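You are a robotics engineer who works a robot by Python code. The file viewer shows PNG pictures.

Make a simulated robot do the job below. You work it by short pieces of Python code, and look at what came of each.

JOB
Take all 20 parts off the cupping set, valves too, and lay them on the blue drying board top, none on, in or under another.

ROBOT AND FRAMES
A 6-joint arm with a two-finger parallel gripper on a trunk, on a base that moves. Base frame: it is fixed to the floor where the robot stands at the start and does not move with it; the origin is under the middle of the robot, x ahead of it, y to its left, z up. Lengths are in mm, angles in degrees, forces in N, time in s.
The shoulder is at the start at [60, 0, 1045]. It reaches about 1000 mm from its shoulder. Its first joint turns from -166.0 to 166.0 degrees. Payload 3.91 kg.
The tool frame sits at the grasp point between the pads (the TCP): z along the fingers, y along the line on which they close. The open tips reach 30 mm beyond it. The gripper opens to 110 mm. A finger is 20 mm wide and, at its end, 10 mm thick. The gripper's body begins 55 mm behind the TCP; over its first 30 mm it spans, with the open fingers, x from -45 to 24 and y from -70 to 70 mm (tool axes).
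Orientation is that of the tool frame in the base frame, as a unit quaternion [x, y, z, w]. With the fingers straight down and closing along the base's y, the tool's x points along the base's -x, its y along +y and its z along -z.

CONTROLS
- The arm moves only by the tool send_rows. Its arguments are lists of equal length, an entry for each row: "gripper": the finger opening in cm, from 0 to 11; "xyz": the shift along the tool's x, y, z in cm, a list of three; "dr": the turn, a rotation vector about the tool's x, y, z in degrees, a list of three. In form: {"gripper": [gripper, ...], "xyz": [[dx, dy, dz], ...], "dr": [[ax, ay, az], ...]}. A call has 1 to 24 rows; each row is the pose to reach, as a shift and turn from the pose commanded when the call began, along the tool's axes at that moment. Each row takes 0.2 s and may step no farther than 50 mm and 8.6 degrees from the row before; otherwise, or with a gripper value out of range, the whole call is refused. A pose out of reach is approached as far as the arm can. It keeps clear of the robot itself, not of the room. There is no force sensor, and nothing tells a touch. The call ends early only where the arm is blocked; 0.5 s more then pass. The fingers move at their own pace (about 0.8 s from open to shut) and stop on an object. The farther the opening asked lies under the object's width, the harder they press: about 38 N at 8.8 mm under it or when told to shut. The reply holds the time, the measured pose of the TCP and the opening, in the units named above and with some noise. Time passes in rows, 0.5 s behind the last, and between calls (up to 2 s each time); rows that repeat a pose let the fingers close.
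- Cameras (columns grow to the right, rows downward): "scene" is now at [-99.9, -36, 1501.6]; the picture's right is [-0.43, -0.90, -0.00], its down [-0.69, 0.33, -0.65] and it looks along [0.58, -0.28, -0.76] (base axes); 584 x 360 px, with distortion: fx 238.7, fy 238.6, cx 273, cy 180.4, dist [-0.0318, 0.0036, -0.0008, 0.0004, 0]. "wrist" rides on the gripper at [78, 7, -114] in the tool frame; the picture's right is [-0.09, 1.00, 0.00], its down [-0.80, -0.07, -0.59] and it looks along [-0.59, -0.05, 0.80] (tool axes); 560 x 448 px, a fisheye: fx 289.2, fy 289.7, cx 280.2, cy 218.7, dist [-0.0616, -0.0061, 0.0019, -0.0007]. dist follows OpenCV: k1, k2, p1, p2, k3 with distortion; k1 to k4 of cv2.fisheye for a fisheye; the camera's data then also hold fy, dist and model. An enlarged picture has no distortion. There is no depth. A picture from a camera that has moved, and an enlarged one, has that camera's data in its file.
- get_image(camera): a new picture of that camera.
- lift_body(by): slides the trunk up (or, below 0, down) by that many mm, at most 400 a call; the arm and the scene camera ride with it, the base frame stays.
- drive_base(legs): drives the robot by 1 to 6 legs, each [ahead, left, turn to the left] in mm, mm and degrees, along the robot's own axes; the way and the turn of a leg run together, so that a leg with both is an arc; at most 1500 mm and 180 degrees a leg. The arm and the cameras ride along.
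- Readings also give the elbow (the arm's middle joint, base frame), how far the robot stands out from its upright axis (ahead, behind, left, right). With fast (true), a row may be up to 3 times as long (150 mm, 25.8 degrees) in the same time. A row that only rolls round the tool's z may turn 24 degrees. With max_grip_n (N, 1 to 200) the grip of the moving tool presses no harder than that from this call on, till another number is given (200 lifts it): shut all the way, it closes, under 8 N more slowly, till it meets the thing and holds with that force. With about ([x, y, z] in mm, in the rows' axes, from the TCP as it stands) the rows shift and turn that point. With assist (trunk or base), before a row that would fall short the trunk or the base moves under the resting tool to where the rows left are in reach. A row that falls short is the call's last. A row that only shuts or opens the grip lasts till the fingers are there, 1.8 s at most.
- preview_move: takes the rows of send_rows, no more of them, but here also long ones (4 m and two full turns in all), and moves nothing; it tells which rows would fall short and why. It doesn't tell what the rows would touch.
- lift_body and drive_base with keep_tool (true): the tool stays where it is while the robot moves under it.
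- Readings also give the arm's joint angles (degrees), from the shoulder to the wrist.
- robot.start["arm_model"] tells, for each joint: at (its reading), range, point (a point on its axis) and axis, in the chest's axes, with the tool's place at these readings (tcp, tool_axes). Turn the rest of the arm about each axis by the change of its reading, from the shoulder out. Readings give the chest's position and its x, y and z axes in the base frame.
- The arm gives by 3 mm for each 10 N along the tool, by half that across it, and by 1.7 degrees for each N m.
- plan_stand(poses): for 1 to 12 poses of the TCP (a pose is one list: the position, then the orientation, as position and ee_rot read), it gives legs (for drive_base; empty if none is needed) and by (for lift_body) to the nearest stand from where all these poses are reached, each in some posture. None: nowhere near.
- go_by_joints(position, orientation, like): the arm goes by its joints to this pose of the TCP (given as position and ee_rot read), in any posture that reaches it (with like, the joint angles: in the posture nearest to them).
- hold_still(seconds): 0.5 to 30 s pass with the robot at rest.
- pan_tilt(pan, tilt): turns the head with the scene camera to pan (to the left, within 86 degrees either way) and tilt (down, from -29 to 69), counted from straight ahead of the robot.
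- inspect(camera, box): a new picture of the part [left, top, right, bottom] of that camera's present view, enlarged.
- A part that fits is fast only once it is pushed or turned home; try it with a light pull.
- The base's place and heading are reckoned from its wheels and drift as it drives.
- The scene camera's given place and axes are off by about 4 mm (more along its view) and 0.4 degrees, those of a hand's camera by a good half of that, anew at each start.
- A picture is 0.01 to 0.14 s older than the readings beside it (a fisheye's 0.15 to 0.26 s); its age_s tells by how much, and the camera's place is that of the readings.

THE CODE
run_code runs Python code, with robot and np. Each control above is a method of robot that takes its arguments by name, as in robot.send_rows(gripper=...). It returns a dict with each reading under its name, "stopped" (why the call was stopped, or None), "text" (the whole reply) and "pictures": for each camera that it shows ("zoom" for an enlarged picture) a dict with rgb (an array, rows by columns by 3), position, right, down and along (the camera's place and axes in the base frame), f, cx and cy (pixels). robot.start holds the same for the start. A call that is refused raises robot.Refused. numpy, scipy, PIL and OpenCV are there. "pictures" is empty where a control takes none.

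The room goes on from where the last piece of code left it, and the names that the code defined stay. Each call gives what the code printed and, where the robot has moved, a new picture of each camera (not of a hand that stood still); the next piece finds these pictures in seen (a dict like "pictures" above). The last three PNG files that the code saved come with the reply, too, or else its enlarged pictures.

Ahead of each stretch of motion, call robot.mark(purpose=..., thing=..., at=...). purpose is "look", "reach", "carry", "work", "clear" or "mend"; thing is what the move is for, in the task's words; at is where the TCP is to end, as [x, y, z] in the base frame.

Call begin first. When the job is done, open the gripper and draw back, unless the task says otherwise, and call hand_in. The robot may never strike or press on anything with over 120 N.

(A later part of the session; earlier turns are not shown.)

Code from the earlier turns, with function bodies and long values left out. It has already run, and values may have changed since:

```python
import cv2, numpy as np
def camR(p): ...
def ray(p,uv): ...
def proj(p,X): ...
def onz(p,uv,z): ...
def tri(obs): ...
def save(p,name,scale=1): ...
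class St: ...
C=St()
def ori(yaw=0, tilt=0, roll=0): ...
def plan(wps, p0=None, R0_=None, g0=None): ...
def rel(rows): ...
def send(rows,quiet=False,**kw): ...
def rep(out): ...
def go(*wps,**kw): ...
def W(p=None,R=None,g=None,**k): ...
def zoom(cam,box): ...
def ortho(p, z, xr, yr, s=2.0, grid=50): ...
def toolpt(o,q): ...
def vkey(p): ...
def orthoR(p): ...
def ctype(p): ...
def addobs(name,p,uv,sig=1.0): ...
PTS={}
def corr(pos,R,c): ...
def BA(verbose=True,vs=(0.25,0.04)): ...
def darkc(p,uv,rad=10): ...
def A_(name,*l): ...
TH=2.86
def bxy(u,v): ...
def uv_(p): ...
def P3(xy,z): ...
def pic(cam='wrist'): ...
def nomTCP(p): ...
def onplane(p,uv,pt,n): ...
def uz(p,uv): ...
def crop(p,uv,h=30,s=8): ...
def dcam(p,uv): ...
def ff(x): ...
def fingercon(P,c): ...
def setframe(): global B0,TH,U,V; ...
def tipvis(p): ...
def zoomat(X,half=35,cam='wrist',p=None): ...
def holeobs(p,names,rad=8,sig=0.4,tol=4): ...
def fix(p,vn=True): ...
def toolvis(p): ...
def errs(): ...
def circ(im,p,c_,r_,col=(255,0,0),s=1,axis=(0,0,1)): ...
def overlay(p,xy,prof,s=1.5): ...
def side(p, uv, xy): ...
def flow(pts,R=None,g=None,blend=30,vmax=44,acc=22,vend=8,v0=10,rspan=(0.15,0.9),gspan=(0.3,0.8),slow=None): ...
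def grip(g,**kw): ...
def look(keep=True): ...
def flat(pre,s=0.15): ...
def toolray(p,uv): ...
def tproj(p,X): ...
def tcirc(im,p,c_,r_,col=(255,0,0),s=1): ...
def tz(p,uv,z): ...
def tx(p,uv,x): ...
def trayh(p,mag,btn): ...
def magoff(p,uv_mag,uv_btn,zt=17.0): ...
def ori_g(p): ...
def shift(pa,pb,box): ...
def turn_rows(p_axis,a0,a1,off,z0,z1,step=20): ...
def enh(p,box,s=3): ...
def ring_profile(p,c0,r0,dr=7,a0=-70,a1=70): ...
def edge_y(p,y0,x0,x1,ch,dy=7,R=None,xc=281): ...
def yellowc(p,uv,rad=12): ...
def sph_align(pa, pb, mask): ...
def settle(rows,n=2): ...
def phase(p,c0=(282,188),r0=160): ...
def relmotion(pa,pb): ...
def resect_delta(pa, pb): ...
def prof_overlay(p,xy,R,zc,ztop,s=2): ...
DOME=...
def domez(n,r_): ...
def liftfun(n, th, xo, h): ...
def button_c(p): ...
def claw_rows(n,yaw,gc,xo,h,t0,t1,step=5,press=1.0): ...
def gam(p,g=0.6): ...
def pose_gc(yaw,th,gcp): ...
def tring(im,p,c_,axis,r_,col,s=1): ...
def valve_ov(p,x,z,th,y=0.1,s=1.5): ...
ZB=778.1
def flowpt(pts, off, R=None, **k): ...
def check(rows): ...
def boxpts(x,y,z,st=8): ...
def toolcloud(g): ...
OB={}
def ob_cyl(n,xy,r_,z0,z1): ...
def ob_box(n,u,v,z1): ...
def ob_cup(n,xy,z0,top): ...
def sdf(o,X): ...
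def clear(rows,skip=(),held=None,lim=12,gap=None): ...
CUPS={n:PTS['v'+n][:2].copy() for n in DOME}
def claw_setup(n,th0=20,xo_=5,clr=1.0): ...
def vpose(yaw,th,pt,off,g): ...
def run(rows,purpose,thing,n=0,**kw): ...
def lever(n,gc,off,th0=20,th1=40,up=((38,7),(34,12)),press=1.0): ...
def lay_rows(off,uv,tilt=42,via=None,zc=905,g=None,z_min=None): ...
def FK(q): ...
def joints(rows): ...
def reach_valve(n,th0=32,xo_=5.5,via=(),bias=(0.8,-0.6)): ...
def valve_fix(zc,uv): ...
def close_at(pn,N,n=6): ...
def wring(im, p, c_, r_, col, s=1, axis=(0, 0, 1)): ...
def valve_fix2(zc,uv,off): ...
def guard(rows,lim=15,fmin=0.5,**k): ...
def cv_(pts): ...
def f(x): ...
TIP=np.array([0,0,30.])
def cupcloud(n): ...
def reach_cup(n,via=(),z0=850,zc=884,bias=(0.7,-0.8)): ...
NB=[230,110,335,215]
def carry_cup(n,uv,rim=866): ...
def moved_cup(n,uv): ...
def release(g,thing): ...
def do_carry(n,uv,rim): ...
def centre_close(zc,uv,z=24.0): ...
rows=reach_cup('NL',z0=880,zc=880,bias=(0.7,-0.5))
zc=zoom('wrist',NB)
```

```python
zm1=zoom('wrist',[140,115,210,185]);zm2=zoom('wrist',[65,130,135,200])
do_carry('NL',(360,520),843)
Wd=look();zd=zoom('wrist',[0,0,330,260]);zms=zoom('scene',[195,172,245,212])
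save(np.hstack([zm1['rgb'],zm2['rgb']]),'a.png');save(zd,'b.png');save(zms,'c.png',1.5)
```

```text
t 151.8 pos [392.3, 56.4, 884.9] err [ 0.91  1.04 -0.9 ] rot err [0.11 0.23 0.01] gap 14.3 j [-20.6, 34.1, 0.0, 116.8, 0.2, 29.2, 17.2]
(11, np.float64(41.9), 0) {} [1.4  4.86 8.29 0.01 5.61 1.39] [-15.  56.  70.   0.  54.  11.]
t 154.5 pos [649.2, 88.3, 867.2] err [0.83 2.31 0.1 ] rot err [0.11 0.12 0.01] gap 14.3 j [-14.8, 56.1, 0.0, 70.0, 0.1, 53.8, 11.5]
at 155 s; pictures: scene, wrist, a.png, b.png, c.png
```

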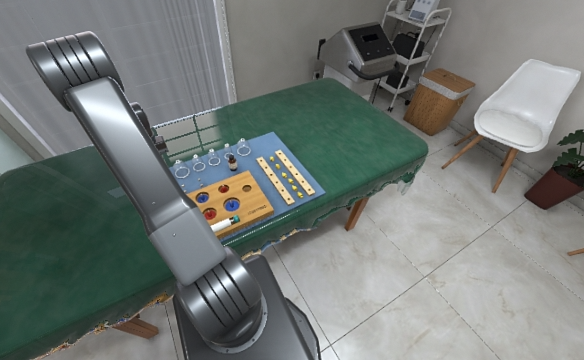

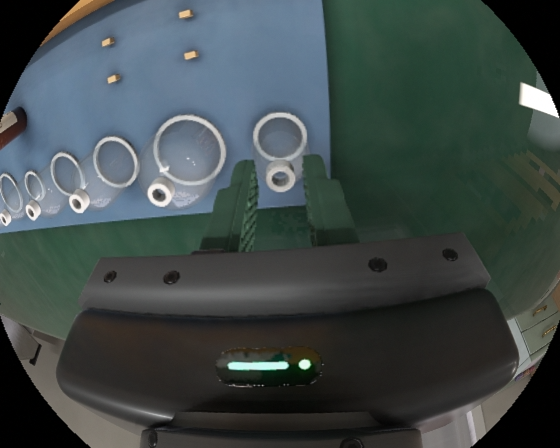

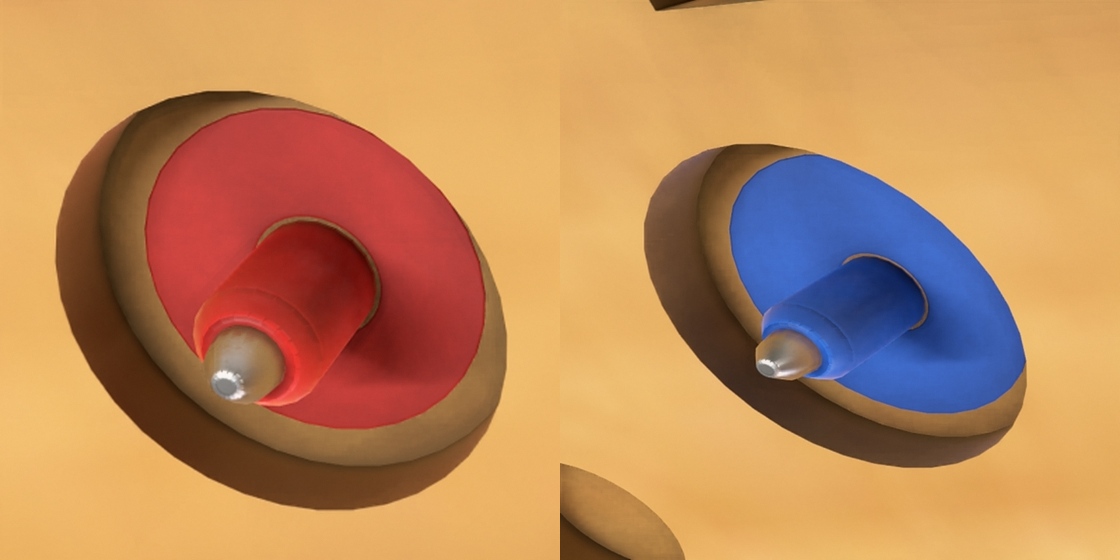

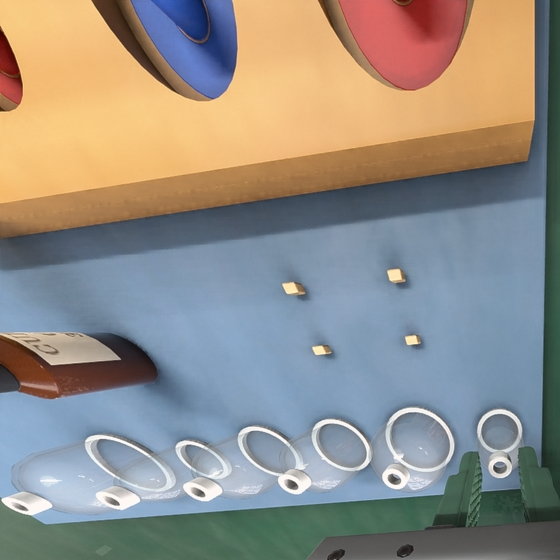

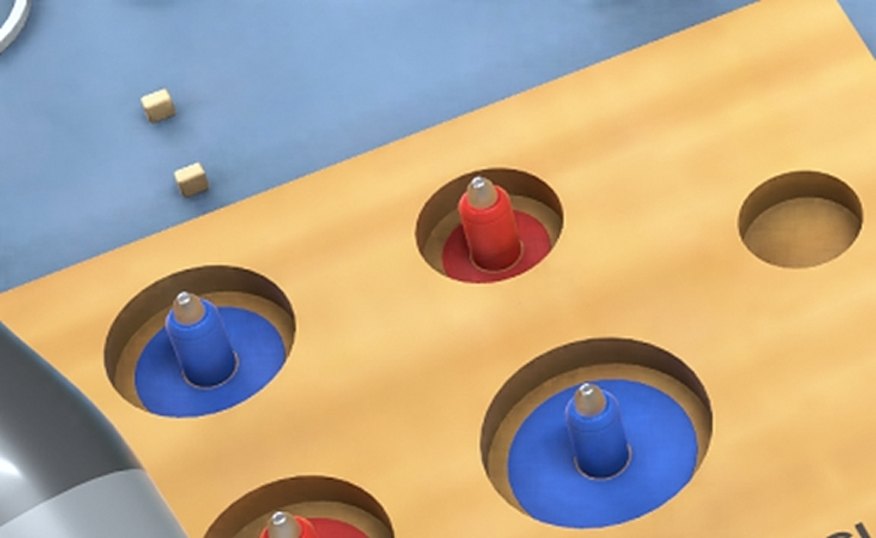

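```python
Wq=zm1
def axis_from(p,uv): return onz(fix(p),uv,825.8)
m1=axis_from(zm1,(226,384));m2=axis_from(zm2,(205,369));print(m1,m2)
print([side(zm1,k,m1) for k in [(200,312),(313,385),(262,245),(362,323),(205,345),(272,398)]])
im=cv2.resize(zm2['rgb'],None,fx=2,fy=2,interpolation=cv2.INTER_CUBIC)
for (z,r_),col in zip(((796,6.5),(815,6.5),(818,5),(818,4)),((255,0,0),(0,255,0),(255,255,0),(255,255,255))): circ(im,fix(zm2),P3(m2,z),r_,col,2)
save(im[450:820,340:800],'a.png',2)
MAG={n:(PTS['m'+n][:2]+CUPS[n])/2 for n in DOME};MAG['FL']=np.array([468.9,60.6])
print({n:uv_(MAG[n]) for n in MAG})
```

```text
[393.7  -26.24 825.8 ] [ 398.35 -107.28  825.8 ]
[array([  6.4, 818.5]), array([  6.7, 815.9]), array([  6.5, 798.8]), array([  6.9, 798.2]), array([  3.9, 822.6]), array([  4.3, 822.8])]
{'FL': array([179.43, 504.3 ]), 'NR': array([101.2 , 340.11]), 'FM': array([179.49, 422.27]), 'NM': array([101.18, 422.47]), 'FR': array([179.52, 340.  ]), 'NL': array([100.91, 503.81])}
at 155 s; pictures: a.png
```

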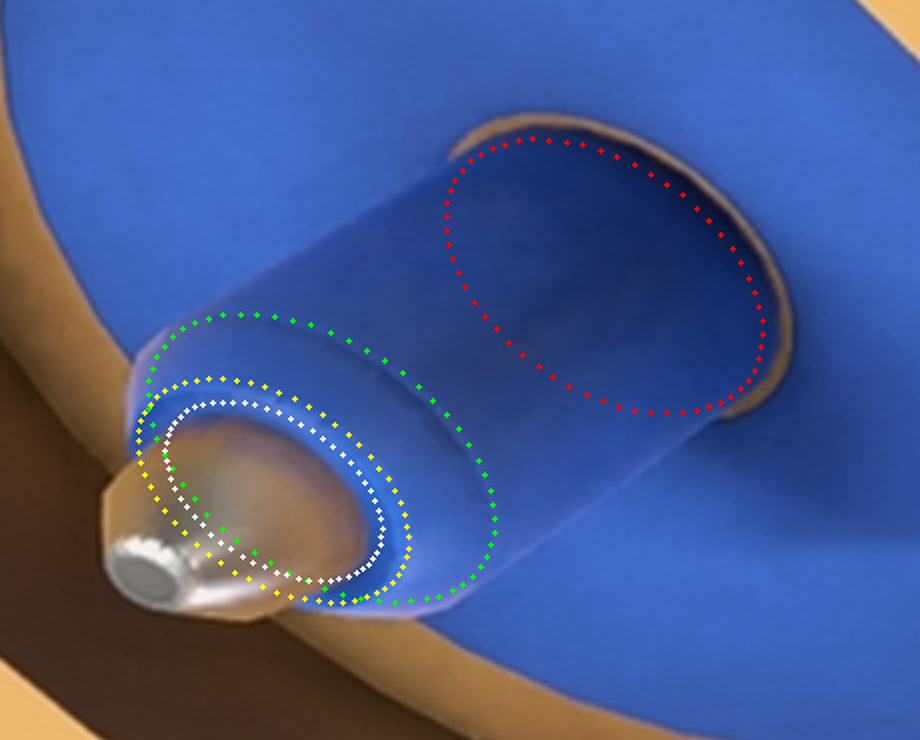

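```python
PR={'FL':31,'NR':31,'NM':27,'FM':25,'NL':22,'FR':20}
MP={'FL':(36,-1,804.3),'NR':(36,-1,804.3),'NM':(36,-1,804.5),'FM':(36,-2,805.2),'NL':(28,-4,808.3),'FR':(28,-4,808.3)}
def reach_mag(n,via=(),z0=850,zc=848,bias=(0.8,-0.8)):
    th,xc,zc_=MP[n];off=np.array([xc,0,30.]);zx=zc_+(xc+10)*np.sin(np.radians(th));cur=C.p+C.R.apply(off)
    t=P3(MAG[n]+bias,zx+(1.2 if n[0]=='N' else 0.6))
    rows=flowpt([P3(cur,z0)]+list(via)+[P3(t,zc),t],off,R=ori(TH,-th),g=2.05,blend=[18]+[30]*len(via)+[12],vmax=44,vend=3.5,rspan=(0.08,0.85),gspan=(0.15,1))
    return rows,off,t,zx
rows,offm,gm,zx=reach_mag('FL',z0=884,via=[P3(bxy(290,515),884)],bias=(0.8,-1.2))
guard(rows,fmin=0,skip=('tray',))
o=run(rows,'reach','magnet',2)
MB=[235,125,325,215]
Wc=look();zc=zoom('wrist',MB)
print(tproj(zc,C.R.inv().apply(P3(gm,826.4)-C.p)))
```

```text
(8, np.float64(38.0), np.float64(7.3)) {('setNL', 'finger'): (4.3, 0), ('magFL', 'finger'): (-0.0, 7)} [ 0.29  2.51  2.8   1.4  10.12  0.87] [-14.  60.  78.   6.  78.   7.]
Traceback (most recent call last):
  File "code91", line 10, in <module>
    guard(rows,fmin=0,skip=('tray',))
    ~~~~~^^^^^^^^^^^^^^^^^^^^^^^^^^^^
  File "code77", line 5, in guard
    assert all(v_[0]>fmin for v_ in cl.values()) and not [k for k in cl if k[1]=='body' and cl[k][0]<8]
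           ^^^^^^^^^^^^^^^^^^^^^^^^^^^^^^^^^^^^^^^^^^^^^^^^^^^^^^^^^^^^^^^^^^^^^^^^^^^^^^^^^^^^^^^^^^^^
AssertionError
at 155 s; pictures: none, as the robot has not moved
```

```python
for n in MAG: ob_cyl('mag'+n,MAG[n],6.8,796,826.5)
guard(rows,fmin=0,skip=('tray',))
o=run(rows,'reach','magnet',2)
MB=[235,125,325,215]
Wc=look();zc=zoom('wrist',MB)
print(tproj(zc,C.R.inv().apply(P3(gm,826.4)-C.p)))
```

```text
(8, np.float64(38.0), np.float64(7.3)) {('setNL', 'finger'): (4.3, 0), ('magFL', 'finger'): (2.2, 6)} [ 0.29  2.51  2.8   1.4  10.12  0.87] [-14.  60.  78.   6.  78.   7.]
t 157.3 pos [487.2, 62.9, 832.3] err [ 0.7   2.59 -2.75] rot err [-0.31 -0.12  0.03] gap 20.2 j [-14.1, 59.7, 0.0, 78.1, 6.4, 77.6, 7.7]
[269.96 298.03]
at 157 s; pictures: scene, wrist, 397_zoom.png
```

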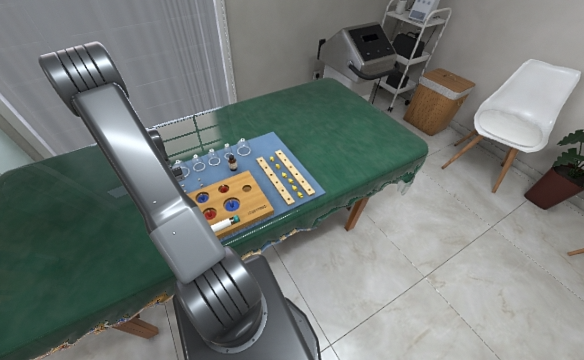

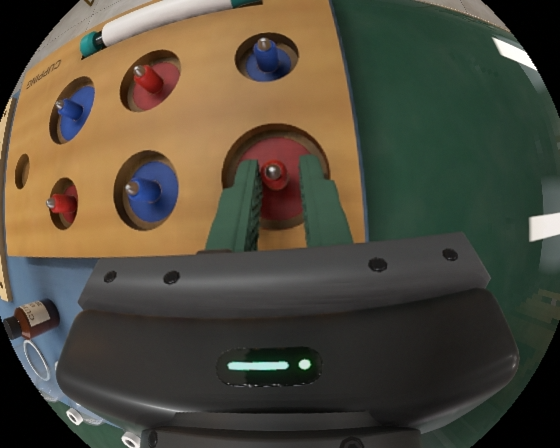

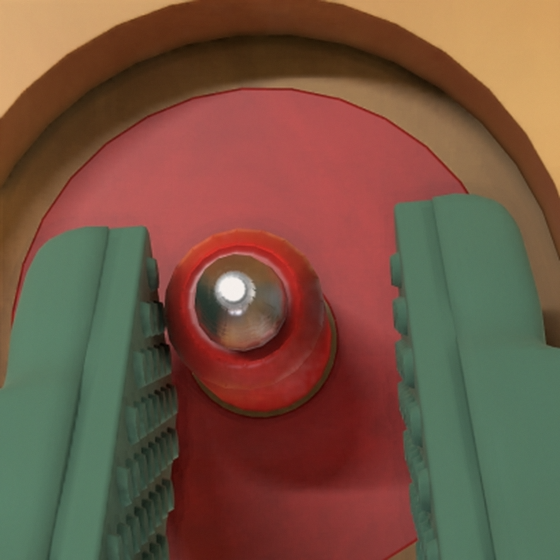

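```python
def mag_fix(zc,uv,off,zt=826.6):
    o_,d=toolray(zc,uv);o_=C.p+C.R.apply(o_);d=C.R.apply(d);X=o_+d*(zt-o_[2])/d[2]
    cur=C.p+C.R.apply(off);dlt=P3(X[:2]-cur[:2],0);print('offset',dlt);return C.p+dlt
pn=mag_fix(zc,(233,289),offm)
send([(pn,C.R,2.05)],quiet=True)
o=grip(0,max_grip_n=20)
rows=[(C.p+[0,0,dz],C.R,0) for dz in (2.5,5,8,12,18)]
o=run(rows,'work','magnet',2)
Wd=look();zd=zoom('wrist',MB);zds=zoomat(P3(gm,815),18,'scene')
```

```text
offset [-0.79 -3.01  0.  ]
t 159.1 pos [485.8, 59.3, 834.0] err [ 0.09  2.01 -1.05] rot err [ 0.13 -0.11 -0.11] gap 12.9 j [-13.6, 59.5, 0.0, 78.4, 6.3, 77.6, 7.2]
t 160.6 pos [486.5, 59.2, 852.0] err [ 0.79  1.91 -1.05] rot err [ 0.01  0.   -0.08] gap 12.9 j [-13.6, 57.5, 0.0, 78.6, 6.2, 79.3, 7.4]
at 161 s; pictures: scene, wrist, 403_zoom.png, 405_zoom.png
```

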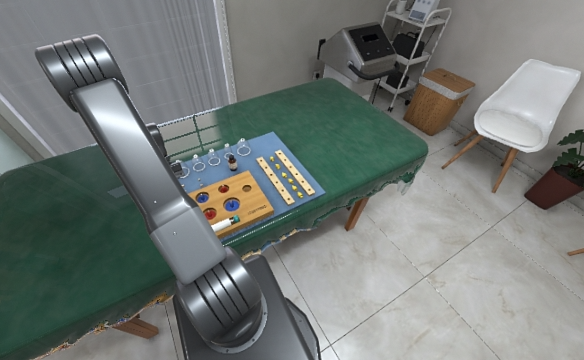

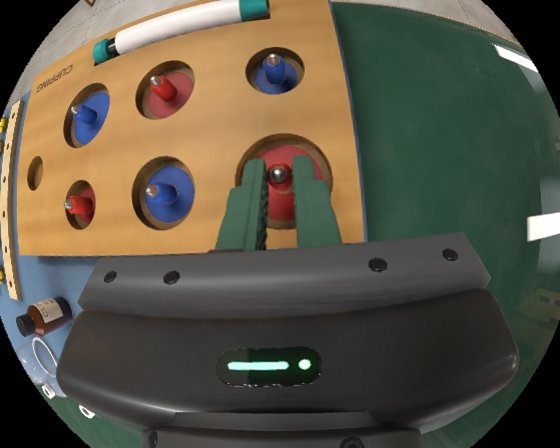

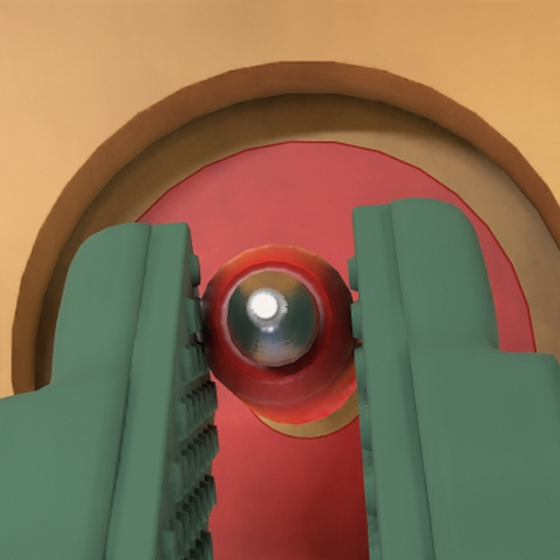

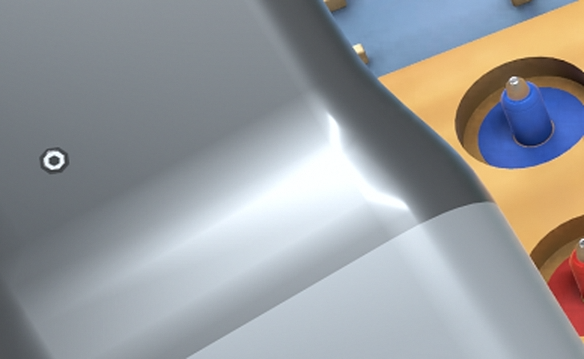

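```python
def magcloud(n):
    th,xc,zc_=MP[n];ax=np.array([-np.sin(np.radians(th)),0,np.cos(np.radians(th))]);e=np.cross([0,1,0],ax);a=np.linspace(0,2*np.pi,12,endpoint=False)
    zx=zc_+(xc+10)*np.sin(np.radians(th))
    return np.vstack([np.array([xc,0,30.])+ax*s_+r_*(np.outer(np.cos(a),e)+np.outer(np.sin(a),[0,1,0])) for s_,r_ in ((zx-788,3.8),(zx-796,6.7),(zx-816,6.7),(zx-826,1.5))])
def lay_mag(n,u,v=186,zc=862,via=None):
    th,xc,_=MP[n];off=np.array([xc,0,30.]);Rl=ori(TH,46)
    low=-min((Rl.apply(magcloud(n)-off))[:,2].min(),Rl.apply(np.array([10,0,30.])-off)[2])
    cur=C.p+C.R.apply(off);t=P3(bxy(u,v),ZB+0.7+low)
    via=via if via is not None else [P3(bxy(u*.85+uv_(cur)[0]*.15,v+25),zc-8)]
    return flowpt([P3(cur,zc)]+via+[P3(t,820),t],off,R=Rl,blend=[14]+[30]*len(via)+[18],vmax=42,vend=4,rspan=(0.06,0.9)),t
del OB['magFL']
rows,t=lay_mag('FL',250,via=[P3(bxy(205,235),858)]);print(t)
guard(rows,held=magcloud('FL'),gap=13,fmin=0.3)
o=run(rows,'carry','magnet',2)
We=look();ze=zoom('wrist',[230,105,335,210])
```

```text
[ 556.49 -253.45  787.33]
(13, np.float64(32.8), np.float64(8.1)) {('tray', 'held'): (6.0, 0), ('magFM', 'held'): (13.7, 3), ('tray', 'finger'): (12.5, 12), ('stripL', 'finger'): (4.8, 12), ('tray', 'body'): (6.0, 12), ('board', 'finger'): (1.3, 12), ('board', 'held'): (0.7, 12)} [ 8.09  5.87  5.23 27.14 10.05 32.68] [  41.   58.   92.  101.   30. -136.]
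Traceback (most recent call last):
  File "code94", line 14, in <module>
    guard(rows,held=magcloud('FL'),gap=13,fmin=0.3)
    ~~~~~^^^^^^^^^^^^^^^^^^^^^^^^^^^^^^^^^^^^^^^^^^
  File "code77", line 5, in guard
    assert all(v_[0]>fmin for v_ in cl.values()) and not [k for k in cl if k[1]=='body' and cl[k][0]<8]
           ^^^^^^^^^^^^^^^^^^^^^^^^^^^^^^^^^^^^^^^^^^^^^^^^^^^^^^^^^^^^^^^^^^^^^^^^^^^^^^^^^^^^^^^^^^^^
AssertionError
at 161 s; pictures: none, as the robot has not moved
```

```python
def lay_mag(n,u,v=187,zc=862,via=None,dy=3.0):
    th,xc,_=MP[n];off=np.array([xc,0,30.]);Rl=ori(TH+dy,46)
    low=-min((Rl.apply(magcloud(n)-off))[:,2].min(),Rl.apply(np.array([10,0,30.])-off)[2])
    cur=C.p+C.R.apply(off);t=P3(bxy(u,v),ZB+0.7+low)
    via=via if via is not None else [P3(bxy(u*.85+uv_(cur)[0]*.15,v+15),zc-8)]
    return flowpt([P3(cur,zc)]+via+[P3(t,825),t],off,R=Rl,blend=[14]+[30]*len(via)+[18],vmax=42,vend=4,rspan=(0.06,0.9)),t
rows,t=lay_mag('FL',250,zc=865,via=[P3(bxy(205,225),860)]);print(t)
guard(rows,held=magcloud('FL'),gap=13,fmin=0.3)
o=run(rows,'carry','magnet',2)
We=look();ze=zoom('wrist',[230,105,335,210])
```

```text
[ 556.44 -252.45  787.33]
(13, np.float64(33.8), np.float64(8.1)) {('tray', 'held'): (6.0, 0), ('tray', 'finger'): (12.9, 12), ('stripL', 'finger'): (4.7, 12), ('board', 'finger'): (1.3, 12), ('tray', 'body'): (13.2, 12), ('board', 'held'): (0.7, 12), ('stripL', 'body'): (11.3, 12)} [ 8.11  6.02  5.24 23.48  9.95 28.79] [  41.   58.   91.   97.   32. -134.]
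t 163.8 pos [533.0, -254.1, 807.0] err [-1.29  0.71 -0.45] rot err [-0.03 -0.1  -0.12] gap 12.8 j [40.7, 57.6, 0.0, 91.7, 97.8, 31.9, -135.6]
at 164 s; pictures: scene, wrist, 409_zoom.png
```

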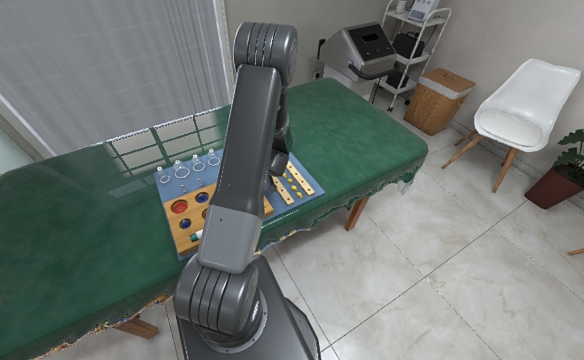

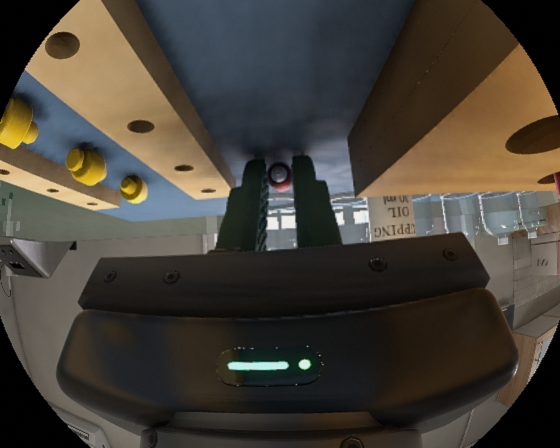

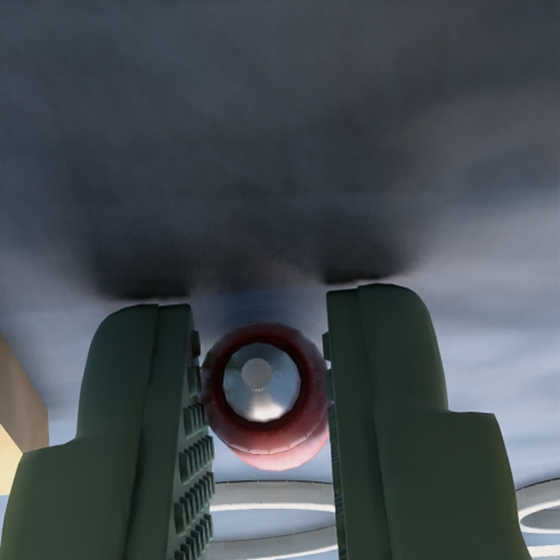

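```python
release(1.7,'magnet')
ob_box('laid0',(232,272),(180,194),791.6)
def hover_mag(n,via=(),z0=840,zh=840,bias=(0.8,-1.0),g=2.05):
    th,xc,zc_=MP[n];off=np.array([xc,0,30.]);zx=zc_+(xc+10)*np.sin(np.radians(th));cur=C.p+C.R.apply(off)
    t=P3(MAG[n]+bias,zh)
    rows=flowpt([P3(cur,z0)]+list(via)+[P3(t,zh+14),t],off,R=ori(TH,-th),g=g,blend=[18]+[30]*len(via)+[12],vmax=44,vend=5,rspan=(0.08,0.92),gspan=(0.2,1))
    return rows,off,zx+(1.2 if n[0]=='N' else 0.7)
rows,offm,zx=hover_mag('FR',z0=850,zh=835)
guard(rows,fmin=0.3,skip=('laid0',))
o=run(rows,'reach','magnet',2)
Wc=look();zc=zoom('wrist',MB);zv0=zoomat(P3(bxy(230,170),785),25,'scene')
print(tproj(zc,C.R.inv().apply(P3(C.p+C.R.apply(offm),826.6)-C.p)))
```

```text
(12, np.float64(22.8), np.float64(7.6)) {('board', 'finger'): (6.9, 0), ('tray', 'finger'): (10.9, 0), ('stripL', 'finger'): (7.9, 0), ('tray', 'body'): (13.5, 0), ('magFR', 'finger'): (7.1, 11)} [ 5.5   4.73  2.66 25.02  8.15 28.94] [ 4. 54. 83. -3. 71. -5.]
t 168.1 pos [489.4, -104.6, 861.9] err [ 0.23 -0.7  -1.47] rot err [ 0.02  0.13 -0.14] gap 20.4 j [3.6, 53.8, 0.0, 83.2, -3.3, 70.8, -4.7]
[287.21 352.81]
at 168 s; pictures: scene, wrist, 414_zoom.png, 416_zoom.png
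```

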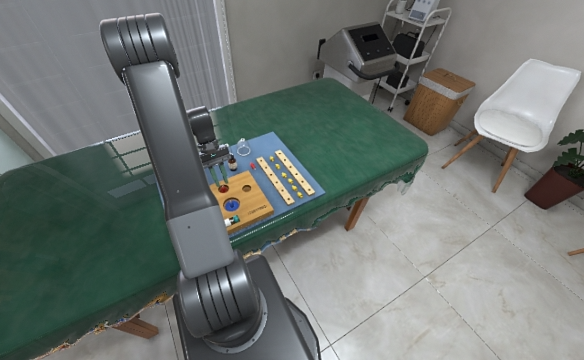

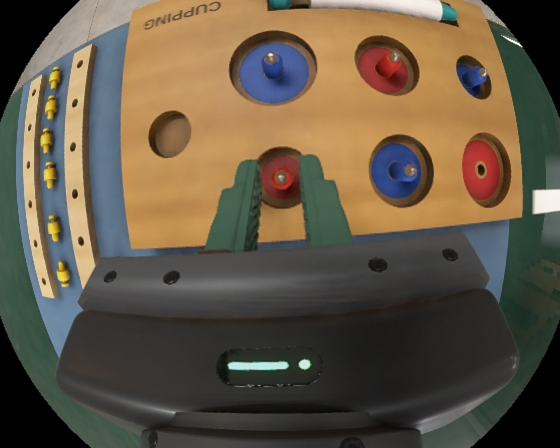

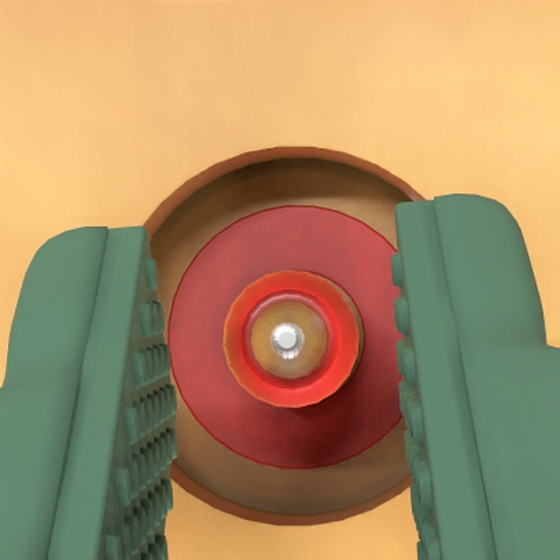

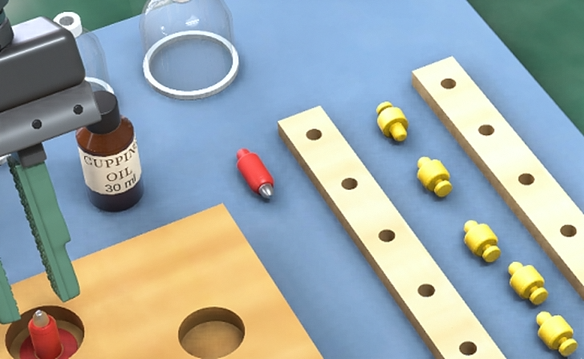

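```python
def do_mag(n,uv_px,u,zc_=858,via=None):
    pn=mag_fix(zc,uv_px,offm);cur=C.p+C.R.apply(offm);dz=zx-cur[2]
    rows=flow([pn+[0,0,dz*0.4],pn+[0,0,dz]],blend=5,vend=3,v0=8)
    o=run(rows,'reach','magnet')
    o=grip(0,max_grip_n=20);assert 11.5<o['finger_gap']<14.5
    o=run([(C.p+[0,0,d],C.R,0) for d in (3,7,13)],'work','magnet');assert 11.5<o['finger_gap']<14.5 and abs(o['position'][2]-C.p[2])<4
    del OB['mag'+n]
    rows,t=lay_mag(n,u,zc=zc_,via=via)
    guard(rows,held=magcloud(n),gap=13,fmin=0.3,skip=('tray',))
    o=run(rows,'carry','magnet');assert 11.5<o['finger_gap']<14.5
    release(1.7,'magnet');ob_box('laid'+n,(u-18,u+22),(180,194),791.6)
do_mag('FR',(287,339),205,zc_=852)
rows,offm,zx=hover_mag('FM',z0=850,zh=837,bias=(0.3,-1.8))
guard(rows,fmin=0.3,skip=('laidFR',))
o=run(rows,'reach','magnet',2)
Wc=look();zc=zoom('wrist',MB);zv0=zoomat(P3(bxy(200,170),785),25,'scene')
```

```text
offset [-1.33  0.01  0.  ]
t 168.9 pos [487.8, -102.3, 839.4] err [-0.03  1.59 -0.78] rot err [ 0.02  0.13 -0.14] gap 20.4 j [3.5, 56.3, 0.0, 83.3, -3.3, 68.2, -4.6]
t 169.8 pos [488.1, -103.5, 839.6] err [ 0.27  0.39 -0.58] rot err [-0.09  0.13 -0.11] gap 12.8 j [3.6, 56.3, 0.0, 83.3, -3.4, 68.4, -4.5]
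t 170.7 pos [486.5, -101.2, 853.1] err [-1.33  2.69 -0.08] rot err [ 0.02  0.13 -0.14] gap 12.8 j [3.5, 54.8, 0.0, 83.4, -3.3, 69.7, -4.6]
(12, np.float64(20.9), np.float64(7.6)) {('laid0', 'held'): (3.8, 11), ('stripL', 'finger'): (4.6, 11), ('board', 'finger'): (1.2, 11), ('tray', 'body'): (13.3, 11), ('board', 'held'): (0.7, 11), ('stripL', 'body'): (11.2, 11)} [ 6.84  4.61  4.02 22.01  8.83 26.87] [  46.   57.   97.   99.   35. -142.]
t 173.4 pos [487.6, -257.9, 807.2] err [ 0.32 -0.45 -0.17] rot err [0.01 0.16 0.03] gap 12.8 j [45.6, 56.6, 0.0, 96.9, 98.9, 34.8, -142.2]
(13, np.float64(26.4), np.float64(7.9)) {('board', 'finger'): (7.5, 0), ('tray', 'finger'): (10.4, 0), ('stripL', 'finger'): (7.8, 0), ('tray', 'body'): (13.6, 0), ('magFM', 'finger'): (7.0, 12)} [ 7.21  5.7   4.34 23.19  9.17 28.64] [-5. 57. 79.  1. 80.  1.]
t 177.4 pos [488.7, -22.3, 861.5] err [-0.97 -0.05 -0.95] rot err [0.08 0.15 0.14] gap 20.9 j [-5.2, 56.6, 0.0, 79.4, 1.3, 79.9, 1.4]
at 177 s; pictures: scene, wrist, 425_zoom.png, 427_zoom.png
```

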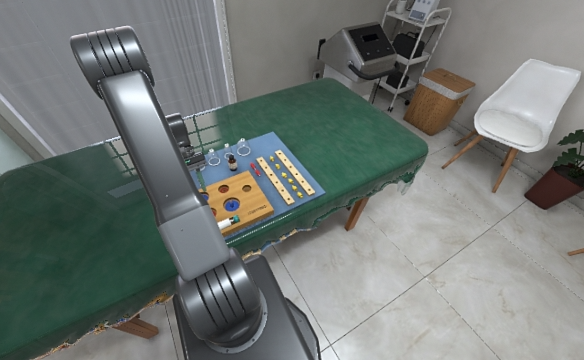

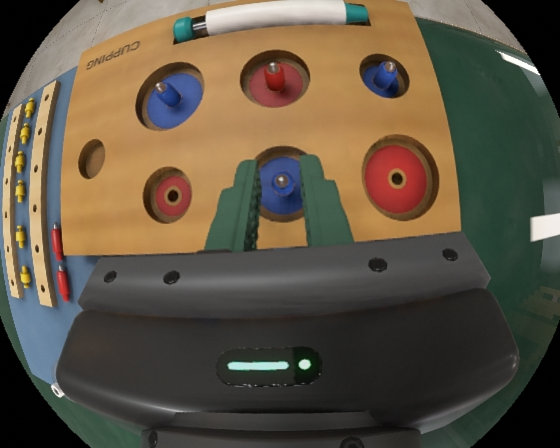

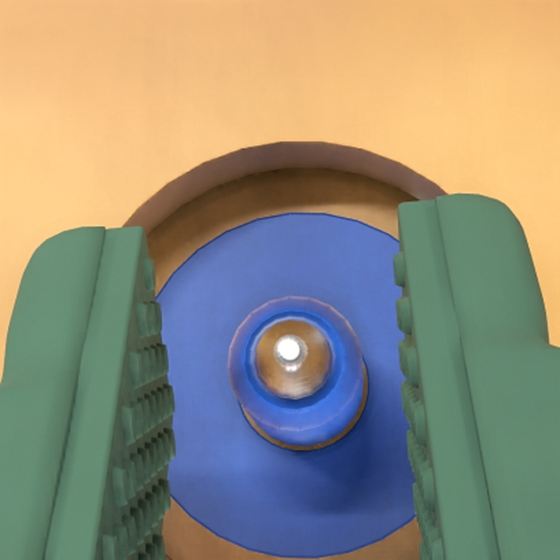

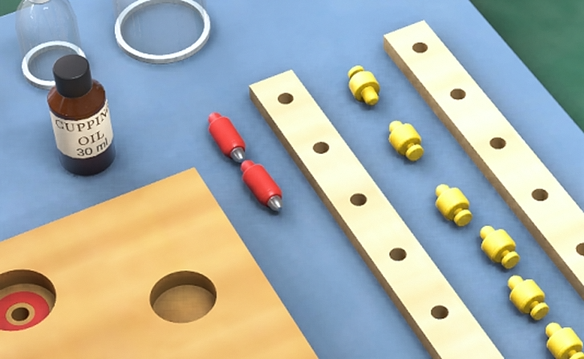

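```python
zv1=zoomat(P3(bxy(228,187),785),11,'scene')
print([uv_(onz(fix(zv0),k,785)) for k in ((212,117),(240,159),(245,164),(277,208))])
```

```text
[array([270.37, 187.49]), array([232.44, 187.7 ]), array([227.57, 186.89]), array([189.04, 185.81])]
at 177 s; pictures: 430_zoom.png
```

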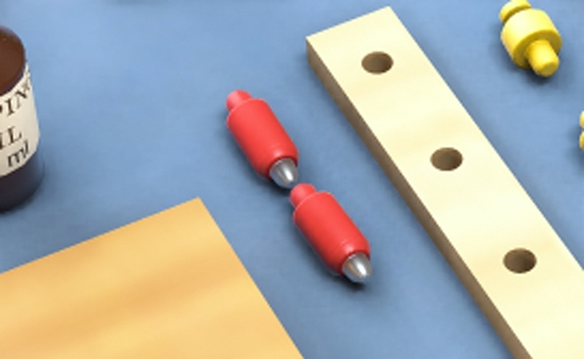

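```python
do_mag('FM',(289,349),160,zc_=852)
rows,offm,zx=hover_mag('NR',z0=850,zh=837,bias=(0.3,-0.8))
guard(rows,fmin=0.3,skip=('laidFM',))
o=run(rows,'reach','magnet',2)
Wc=look();zc=zoom('wrist',MB);zv0=zoomat(P3(bxy(180,170),785),25,'scene')
```

```text
offset [-0.03  0.16  0.  ]
t 178.2 pos [488.8, -22.4, 834.5] err [-0.83 -0.31 -1.55] rot err [0.19 0.15 0.11] gap 20.9 j [-5.1, 59.6, 0.0, 79.1, 1.3, 77.3, 1.2]
t 179.4 pos [488.8, -21.9, 834.9] err [-0.83  0.19 -1.15] rot err [-0.06  0.14  0.07] gap 12.9 j [-5.2, 59.6, 0.0, 79.0, 1.3, 77.4, 1.4]
t 180.2 pos [490.2, -20.6, 848.5] err [ 0.57  1.49 -0.55] rot err [0.05 0.   0.03] gap 12.9 j [-5.3, 58.1, 0.0, 79.2, 1.3, 78.7, 1.5]
(13, np.float64(25.7), np.float64(7.9)) {('laidFR', 'held'): (4.8, 12), ('board', 'finger'): (0.7, 12), ('stripL', 'finger'): (4.3, 12), ('board', 'held'): (0.8, 12), ('tray', 'body'): (13.8, 12)} [ 9.1   5.52  5.44 23.19  9.82 29.5 ] [  51.   56.  101.   99.   38. -148.]
t 183.2 pos [441.6, -259.6, 806.7] err [-2.13  0.12 -0.13] rot err [ 0.18 -0.09 -0.03] gap 12.9 j [51.1, 56.1, 0.0, 101.4, 98.9, 37.9, -148.3]
(13, np.float64(20.5), np.float64(7.7)) {('board', 'finger'): (6.0, 0), ('tray', 'finger'): (10.3, 0), ('stripL', 'finger'): (7.9, 0), ('magNR', 'finger'): (7.4, 12)} [ 6.48  5.54  2.67 22.27  7.91 27.75] [ 4. 52. 92. -5. 71. -5.]
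t 187.9 pos [417.6, -107.1, 860.8] err [ 0.88  0.36 -1.06] rot err [ 0.01  0.25 -0.08] gap 20.1 j [4.2, 52.4, 0.0, 92.2, -4.4, 71.4, -4.3]
at 188 s; pictures: scene, wrist, 438_zoom.png, 440_zoom.png
```

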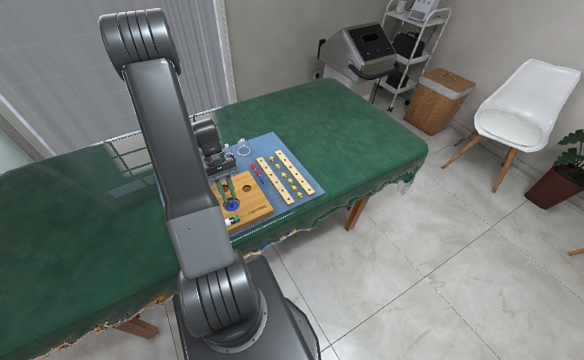

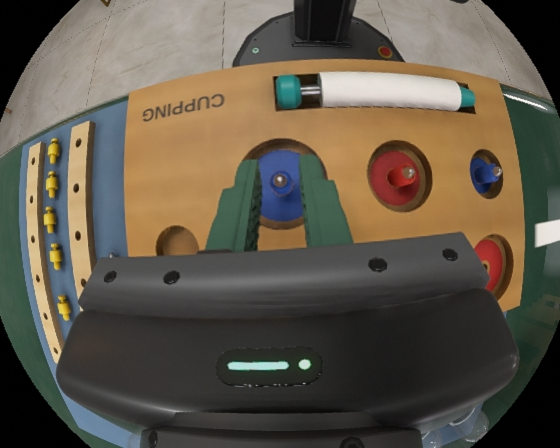

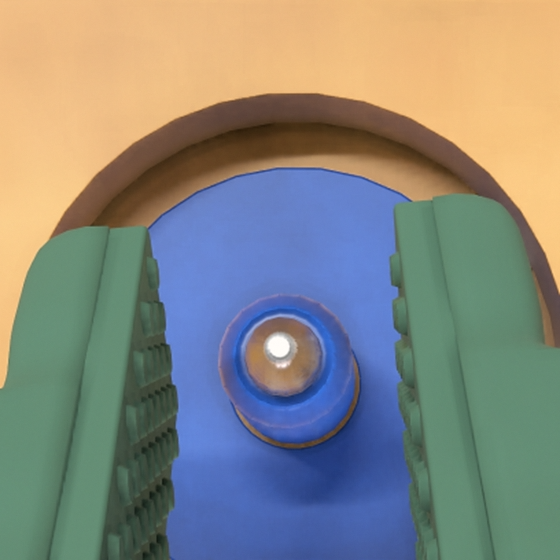

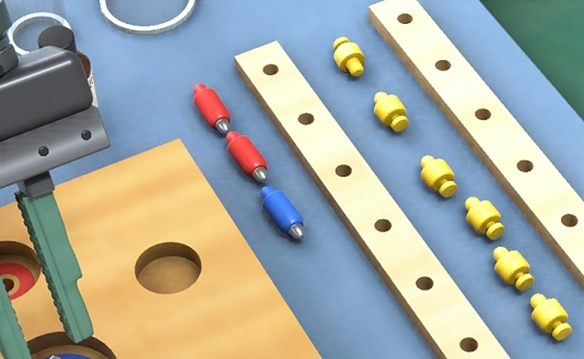

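```python
print([uv_(onz(fix(zv0),k,785)) for k in ((266,190),(298,236))])
do_mag('NR',(280,346),115,zc_=850)
rows,offm,zx=hover_mag('NM',z0=850,zh=837,bias=(0.3,-1.8))
guard(rows,fmin=0.3,skip=('laidNR',))
o=run(rows,'reach','magnet',2)
Wc=look();zc=zoom('wrist',MB);zv0=zoomat(P3(bxy(140,170),785),28,'scene')
```

```text
[array([180.81, 187.58]), array([143.05, 187.15])]
offset [ 0.53 -0.65  0.  ]
t 188.7 pos [417.1, -107.4, 835.7] err [-0.15  0.71  0.05] rot err [ 0.01  0.25 -0.08] gap 20.1 j [4.3, 55.7, 0.0, 91.7, -4.5, 68.7, -4.1]
t 189.5 pos [417.5, -107.1, 836.1] err [0.25 1.01 0.45] rot err [-0.09 -0.   -0.4 ] gap 13.1 j [4.2, 55.6, 0.0, 91.7, -4.6, 68.6, -3.9]
t 190.5 pos [417.7, -106.7, 848.5] err [ 0.45  1.41 -0.15] rot err [-0.06 -0.   -0.29] gap 13.1 j [4.2, 54.1, 0.0, 91.9, -4.5, 69.9, -4.1]
(13, np.float64(19.3), np.float64(7.7)) {('laidFM', 'held'): (5.1, 12), ('stripL', 'finger'): (4.7, 12), ('board', 'finger'): (1.3, 12), ('board', 'held'): (0.7, 12)} [ 7.92  5.6   3.91 21.07  8.6  26.86] [  57.   56.  105.   97.   40. -153.]
t 193.3 pos [399.5, -263.1, 806.7] err [ 0.01 -1.03 -0.75] rot err [-0.14 -0.1  -0.17] gap 13.1 j [56.8, 55.8, 0.0, 105.2, 97.8, 40.2, -153.6]
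(13, np.float64(26.3), np.float64(7.9)) {('board', 'finger'): (7.5, 0), ('tray', 'finger'): (10.3, 0), ('stripL', 'finger'): (7.9, 0), ('magNM', 'finger'): (6.9, 12)} [ 8.87  6.84  4.04 20.58  8.84 26.91] [-5. 51. 94.  2. 71.  1.]
t 197.3 pos [411.9, -26.0, 861.8] err [-0.37  0.22 -0.06] rot err [-0.13 -0.    0.21] gap 21.0 j [-5.6, 51.2, 0.0, 94.0, 1.3, 70.7, 1.5]
at 197 s; pictures: scene, wrist, 449_zoom.png, 451_zoom.png
```

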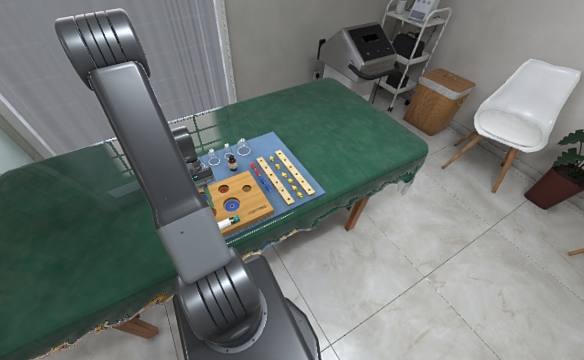

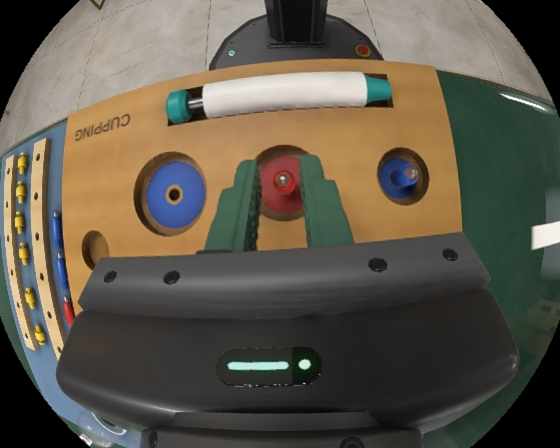

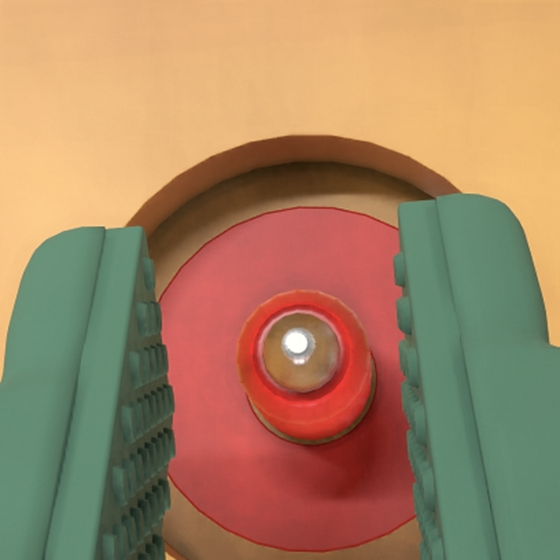

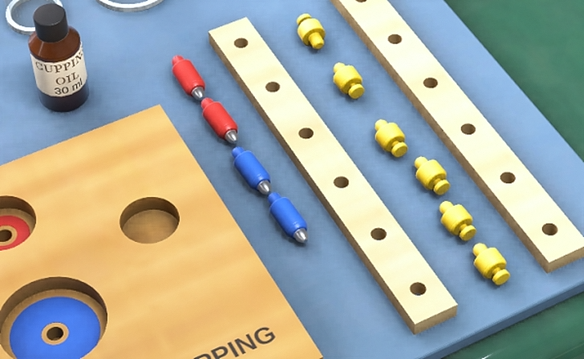

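```python
print([uv_(onz(fix(zv0),k,785)) for k in ((273,196),(303,239))])
do_mag('NM',(297,343),71,zc_=852)
rows,offm,zx=hover_mag('NL',z0=855,zh=835,bias=(0.3,-1.2))
guard(rows,fmin=0.3,skip=('laidNM',))
o=run(rows,'reach','magnet',2)
Wc=look();zc=zoom('wrist',MB);zv0=zoomat(P3(bxy(110,170),785),28,'scene')
```

```text
[array([137.86, 184.86]), array([100.32, 184.45])]
offset [0.28 1.02 0.  ]
t 198.1 pos [412.6, -24.7, 836.4] err [0.04 0.49 0.55] rot err [-0.06 -0.    0.07] gap 21.0 j [-5.8, 54.5, 0.0, 93.6, 1.5, 67.8, 1.6]
t 199.2 pos [412.6, -24.9, 836.3] err [0.04 0.29 0.45] rot err [-0.39  0.24  0.18] gap 12.7 j [-5.9, 54.6, 0.0, 93.5, 1.4, 68.0, 1.7]
t 200.2 pos [412.2, -24.2, 847.7] err [-0.36  0.99 -1.15] rot err [-0.1   0.14  0.32] gap 12.7 j [-5.9, 53.0, 0.0, 93.7, 1.5, 69.3, 1.7]
(13, np.float64(26.0), np.float64(7.9)) {('laidNR', 'held'): (3.9, 12), ('stripL', 'finger'): (4.7, 12), ('board', 'held'): (0.7, 12), ('board', 'finger'): (1.3, 12)} [10.81  6.64  5.11 22.12  9.58 30.84] [  63.   56.  108.   95.   42. -157.]
t 203.3 pos [356.0, -264.2, 807.2] err [ 0.45  0.24 -0.27] rot err [-0.11  0.15 -0.27] gap 12.7 j [62.9, 55.8, 0.0, 108.3, 95.4, 42.1, -158.1]
(12, np.float64(36.7), np.float64(8.0)) {('board', 'finger'): (8.1, 0), ('tray', 'finger'): (10.3, 0), ('stripL', 'finger'): (7.9, 0), ('magNL', 'finger'): (6.8, 11)} [12.73  9.    5.78 24.61 10.15 35.33] [-16.  47.  98.   7.  62.   8.]
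t 207.8 pos [402.5, 56.0, 862.2] err [ 1.13  0.75 -1.17] rot err [-0.15  0.26  0.14] gap 20.2 j [-16.5, 47.2, 0.0, 98.3, 6.9, 62.1, 8.5]
at 208 s; pictures: scene, wrist, 460_zoom.png, 462_zoom.png
```

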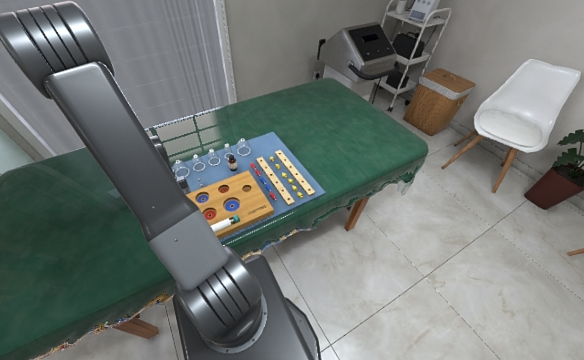

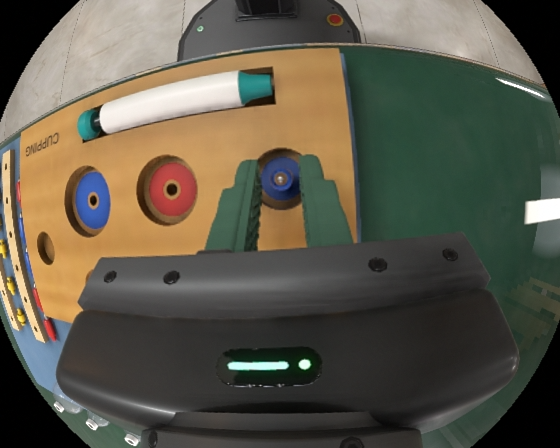

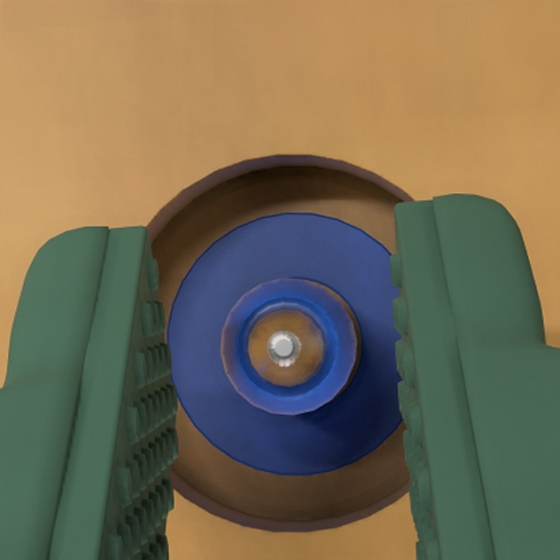

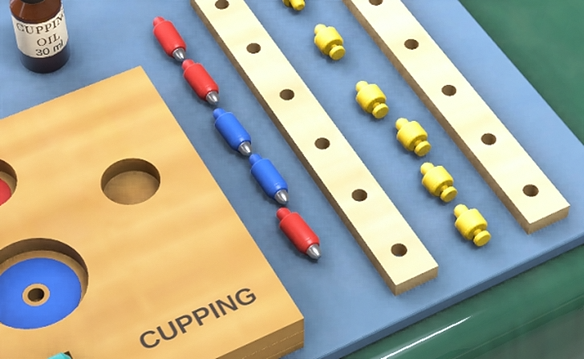

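```python
e5=uv_(onz(fix(zv0),(314,254),785));print(e5,'board edge',uv_(onz(fix(zv0),(400,323),778.1)))
ob_box('laidNM',(e5[0],e5[0]+38),(180,194),791.6)
do_mag('NL',(283,348),e5[0]-27.5,zc_=856)
We=look();ze=zoom('wrist',[230,105,335,210]);zpu=zoom('scene',[185,205,250,250])
```

```text
[ 57.8  187.74] board edge [ -2.38 165.96]
offset [-0.48 -0.4   0.  ]
t 208.7 pos [401.0, 56.2, 840.6] err [ 0.11  1.35 -0.08] rot err [-0.03  0.02  0.11] gap 20.2 j [-16.5, 50.1, 0.0, 98.5, 7.2, 59.0, 8.1]
t 209.9 pos [401.1, 55.7, 840.1] err [ 0.21  0.85 -0.58] rot err [-0.26  0.37  0.17] gap 12.6 j [-16.5, 50.2, 0.0, 98.4, 7.1, 59.2, 8.1]
t 210.9 pos [401.1, 55.9, 852.0] err [ 0.21  1.05 -1.68] rot err [-0.26  0.37  0.17] gap 12.6 j [-16.5, 48.6, 0.0, 98.4, 7.0, 60.8, 8.4]
(12, np.float64(37.1), np.float64(8.1)) {('laidNM', 'held'): (4.3, 11), ('stripL', 'finger'): (9.1, 11), ('board', 'finger'): (1.2, 11), ('board', 'held'): (0.7, 11)} [15.63  7.15  6.6  29.12 11.1  41.55] [  70.   56.  110.   91.   44. -161.]
t 213.8 pos [312.1, -265.6, 807.0] err [-0.74  1.25 -0.37] rot err [-0.    0.16 -0.23] gap 12.6 j [69.7, 56.0, 0.0, 110.9, 91.4, 44.1, -161.7]
at 215 s; pictures: scene, wrist, 470_zoom.png, 471_zoom.png
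```

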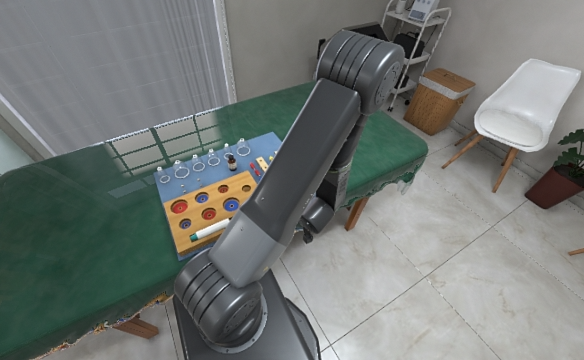

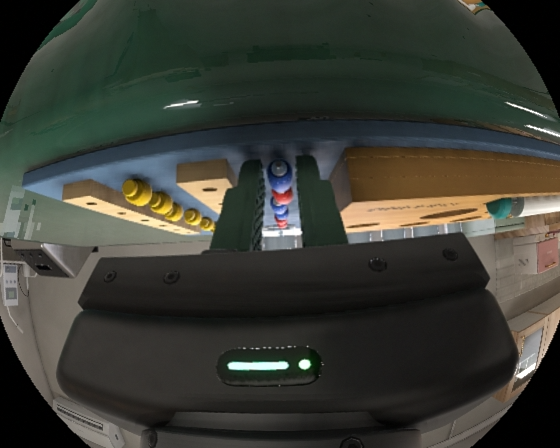

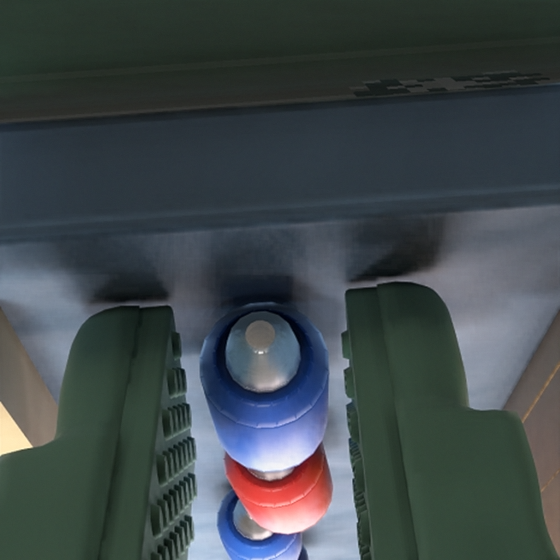

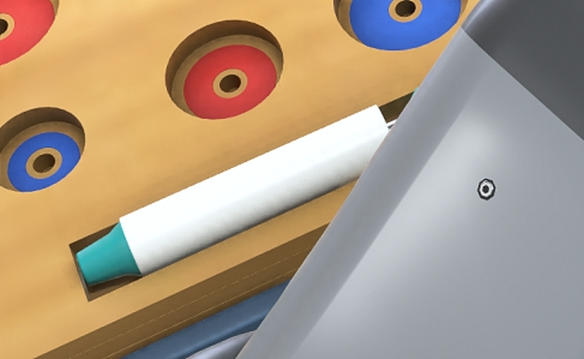

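```python
zpk=zoom('wrist',[470,180,540,240]);save(zpk,'a.png')
ob_box('laidNL',(14,53),(180,194),791.6)
RP=ori(TH+90);pp=bxy(37.1,425)
cur=C.p+C.R.apply(TIP)
rows=flowpt([P3(cur,850),P3(pp,858),P3(pp,838)],TIP,R=RP,g=4.0,blend=[20,14],vmax=44,vend=5,rspan=(0.08,0.95),gspan=(0.2,1))
guard(rows,fmin=0.3,skip=('laidNL',));print(joints(rows).round())
```

```text
(14, np.float64(24.1), np.float64(8.2)) {('board', 'finger'): (7.5, 0), ('tray', 'finger'): (10.4, 0), ('stripL', 'finger'): (7.8, 0), ('pump', 'finger'): (14.7, 13)} [ 8.66  5.45  1.9  10.38  3.37 10.99] [ -8.  34. 128.   0.  19. -85.]
[[  69.   52.  111.   88.   44. -157.]
 [  66.   47.  111.   80.   43. -150.]
 [  63.   42.  111.   72.   41. -145.]
 [  58.   39.  113.   67.   39. -144.]
 [  53.   37.  114.   63.   36. -144.]
 [  48.   35.  116.   58.   33. -142.]
 [  41.   34.  118.   53.   30. -139.]
 [  34.   32.  120.   47.   27. -133.]
 [  26.   31.  122.   39.   24. -126.]
 [  17.   30.  123.   29.   22. -116.]
 [   8.   29.  125.   19.   21. -105.]
 [   0.   29.  127.    9.   21.  -94.]
 [  -7.   31.  127.    0.   22.  -86.]
 [  -8.   34.  128.    0.   19.  -85.]]
at 215 s; pictures: a.png
```

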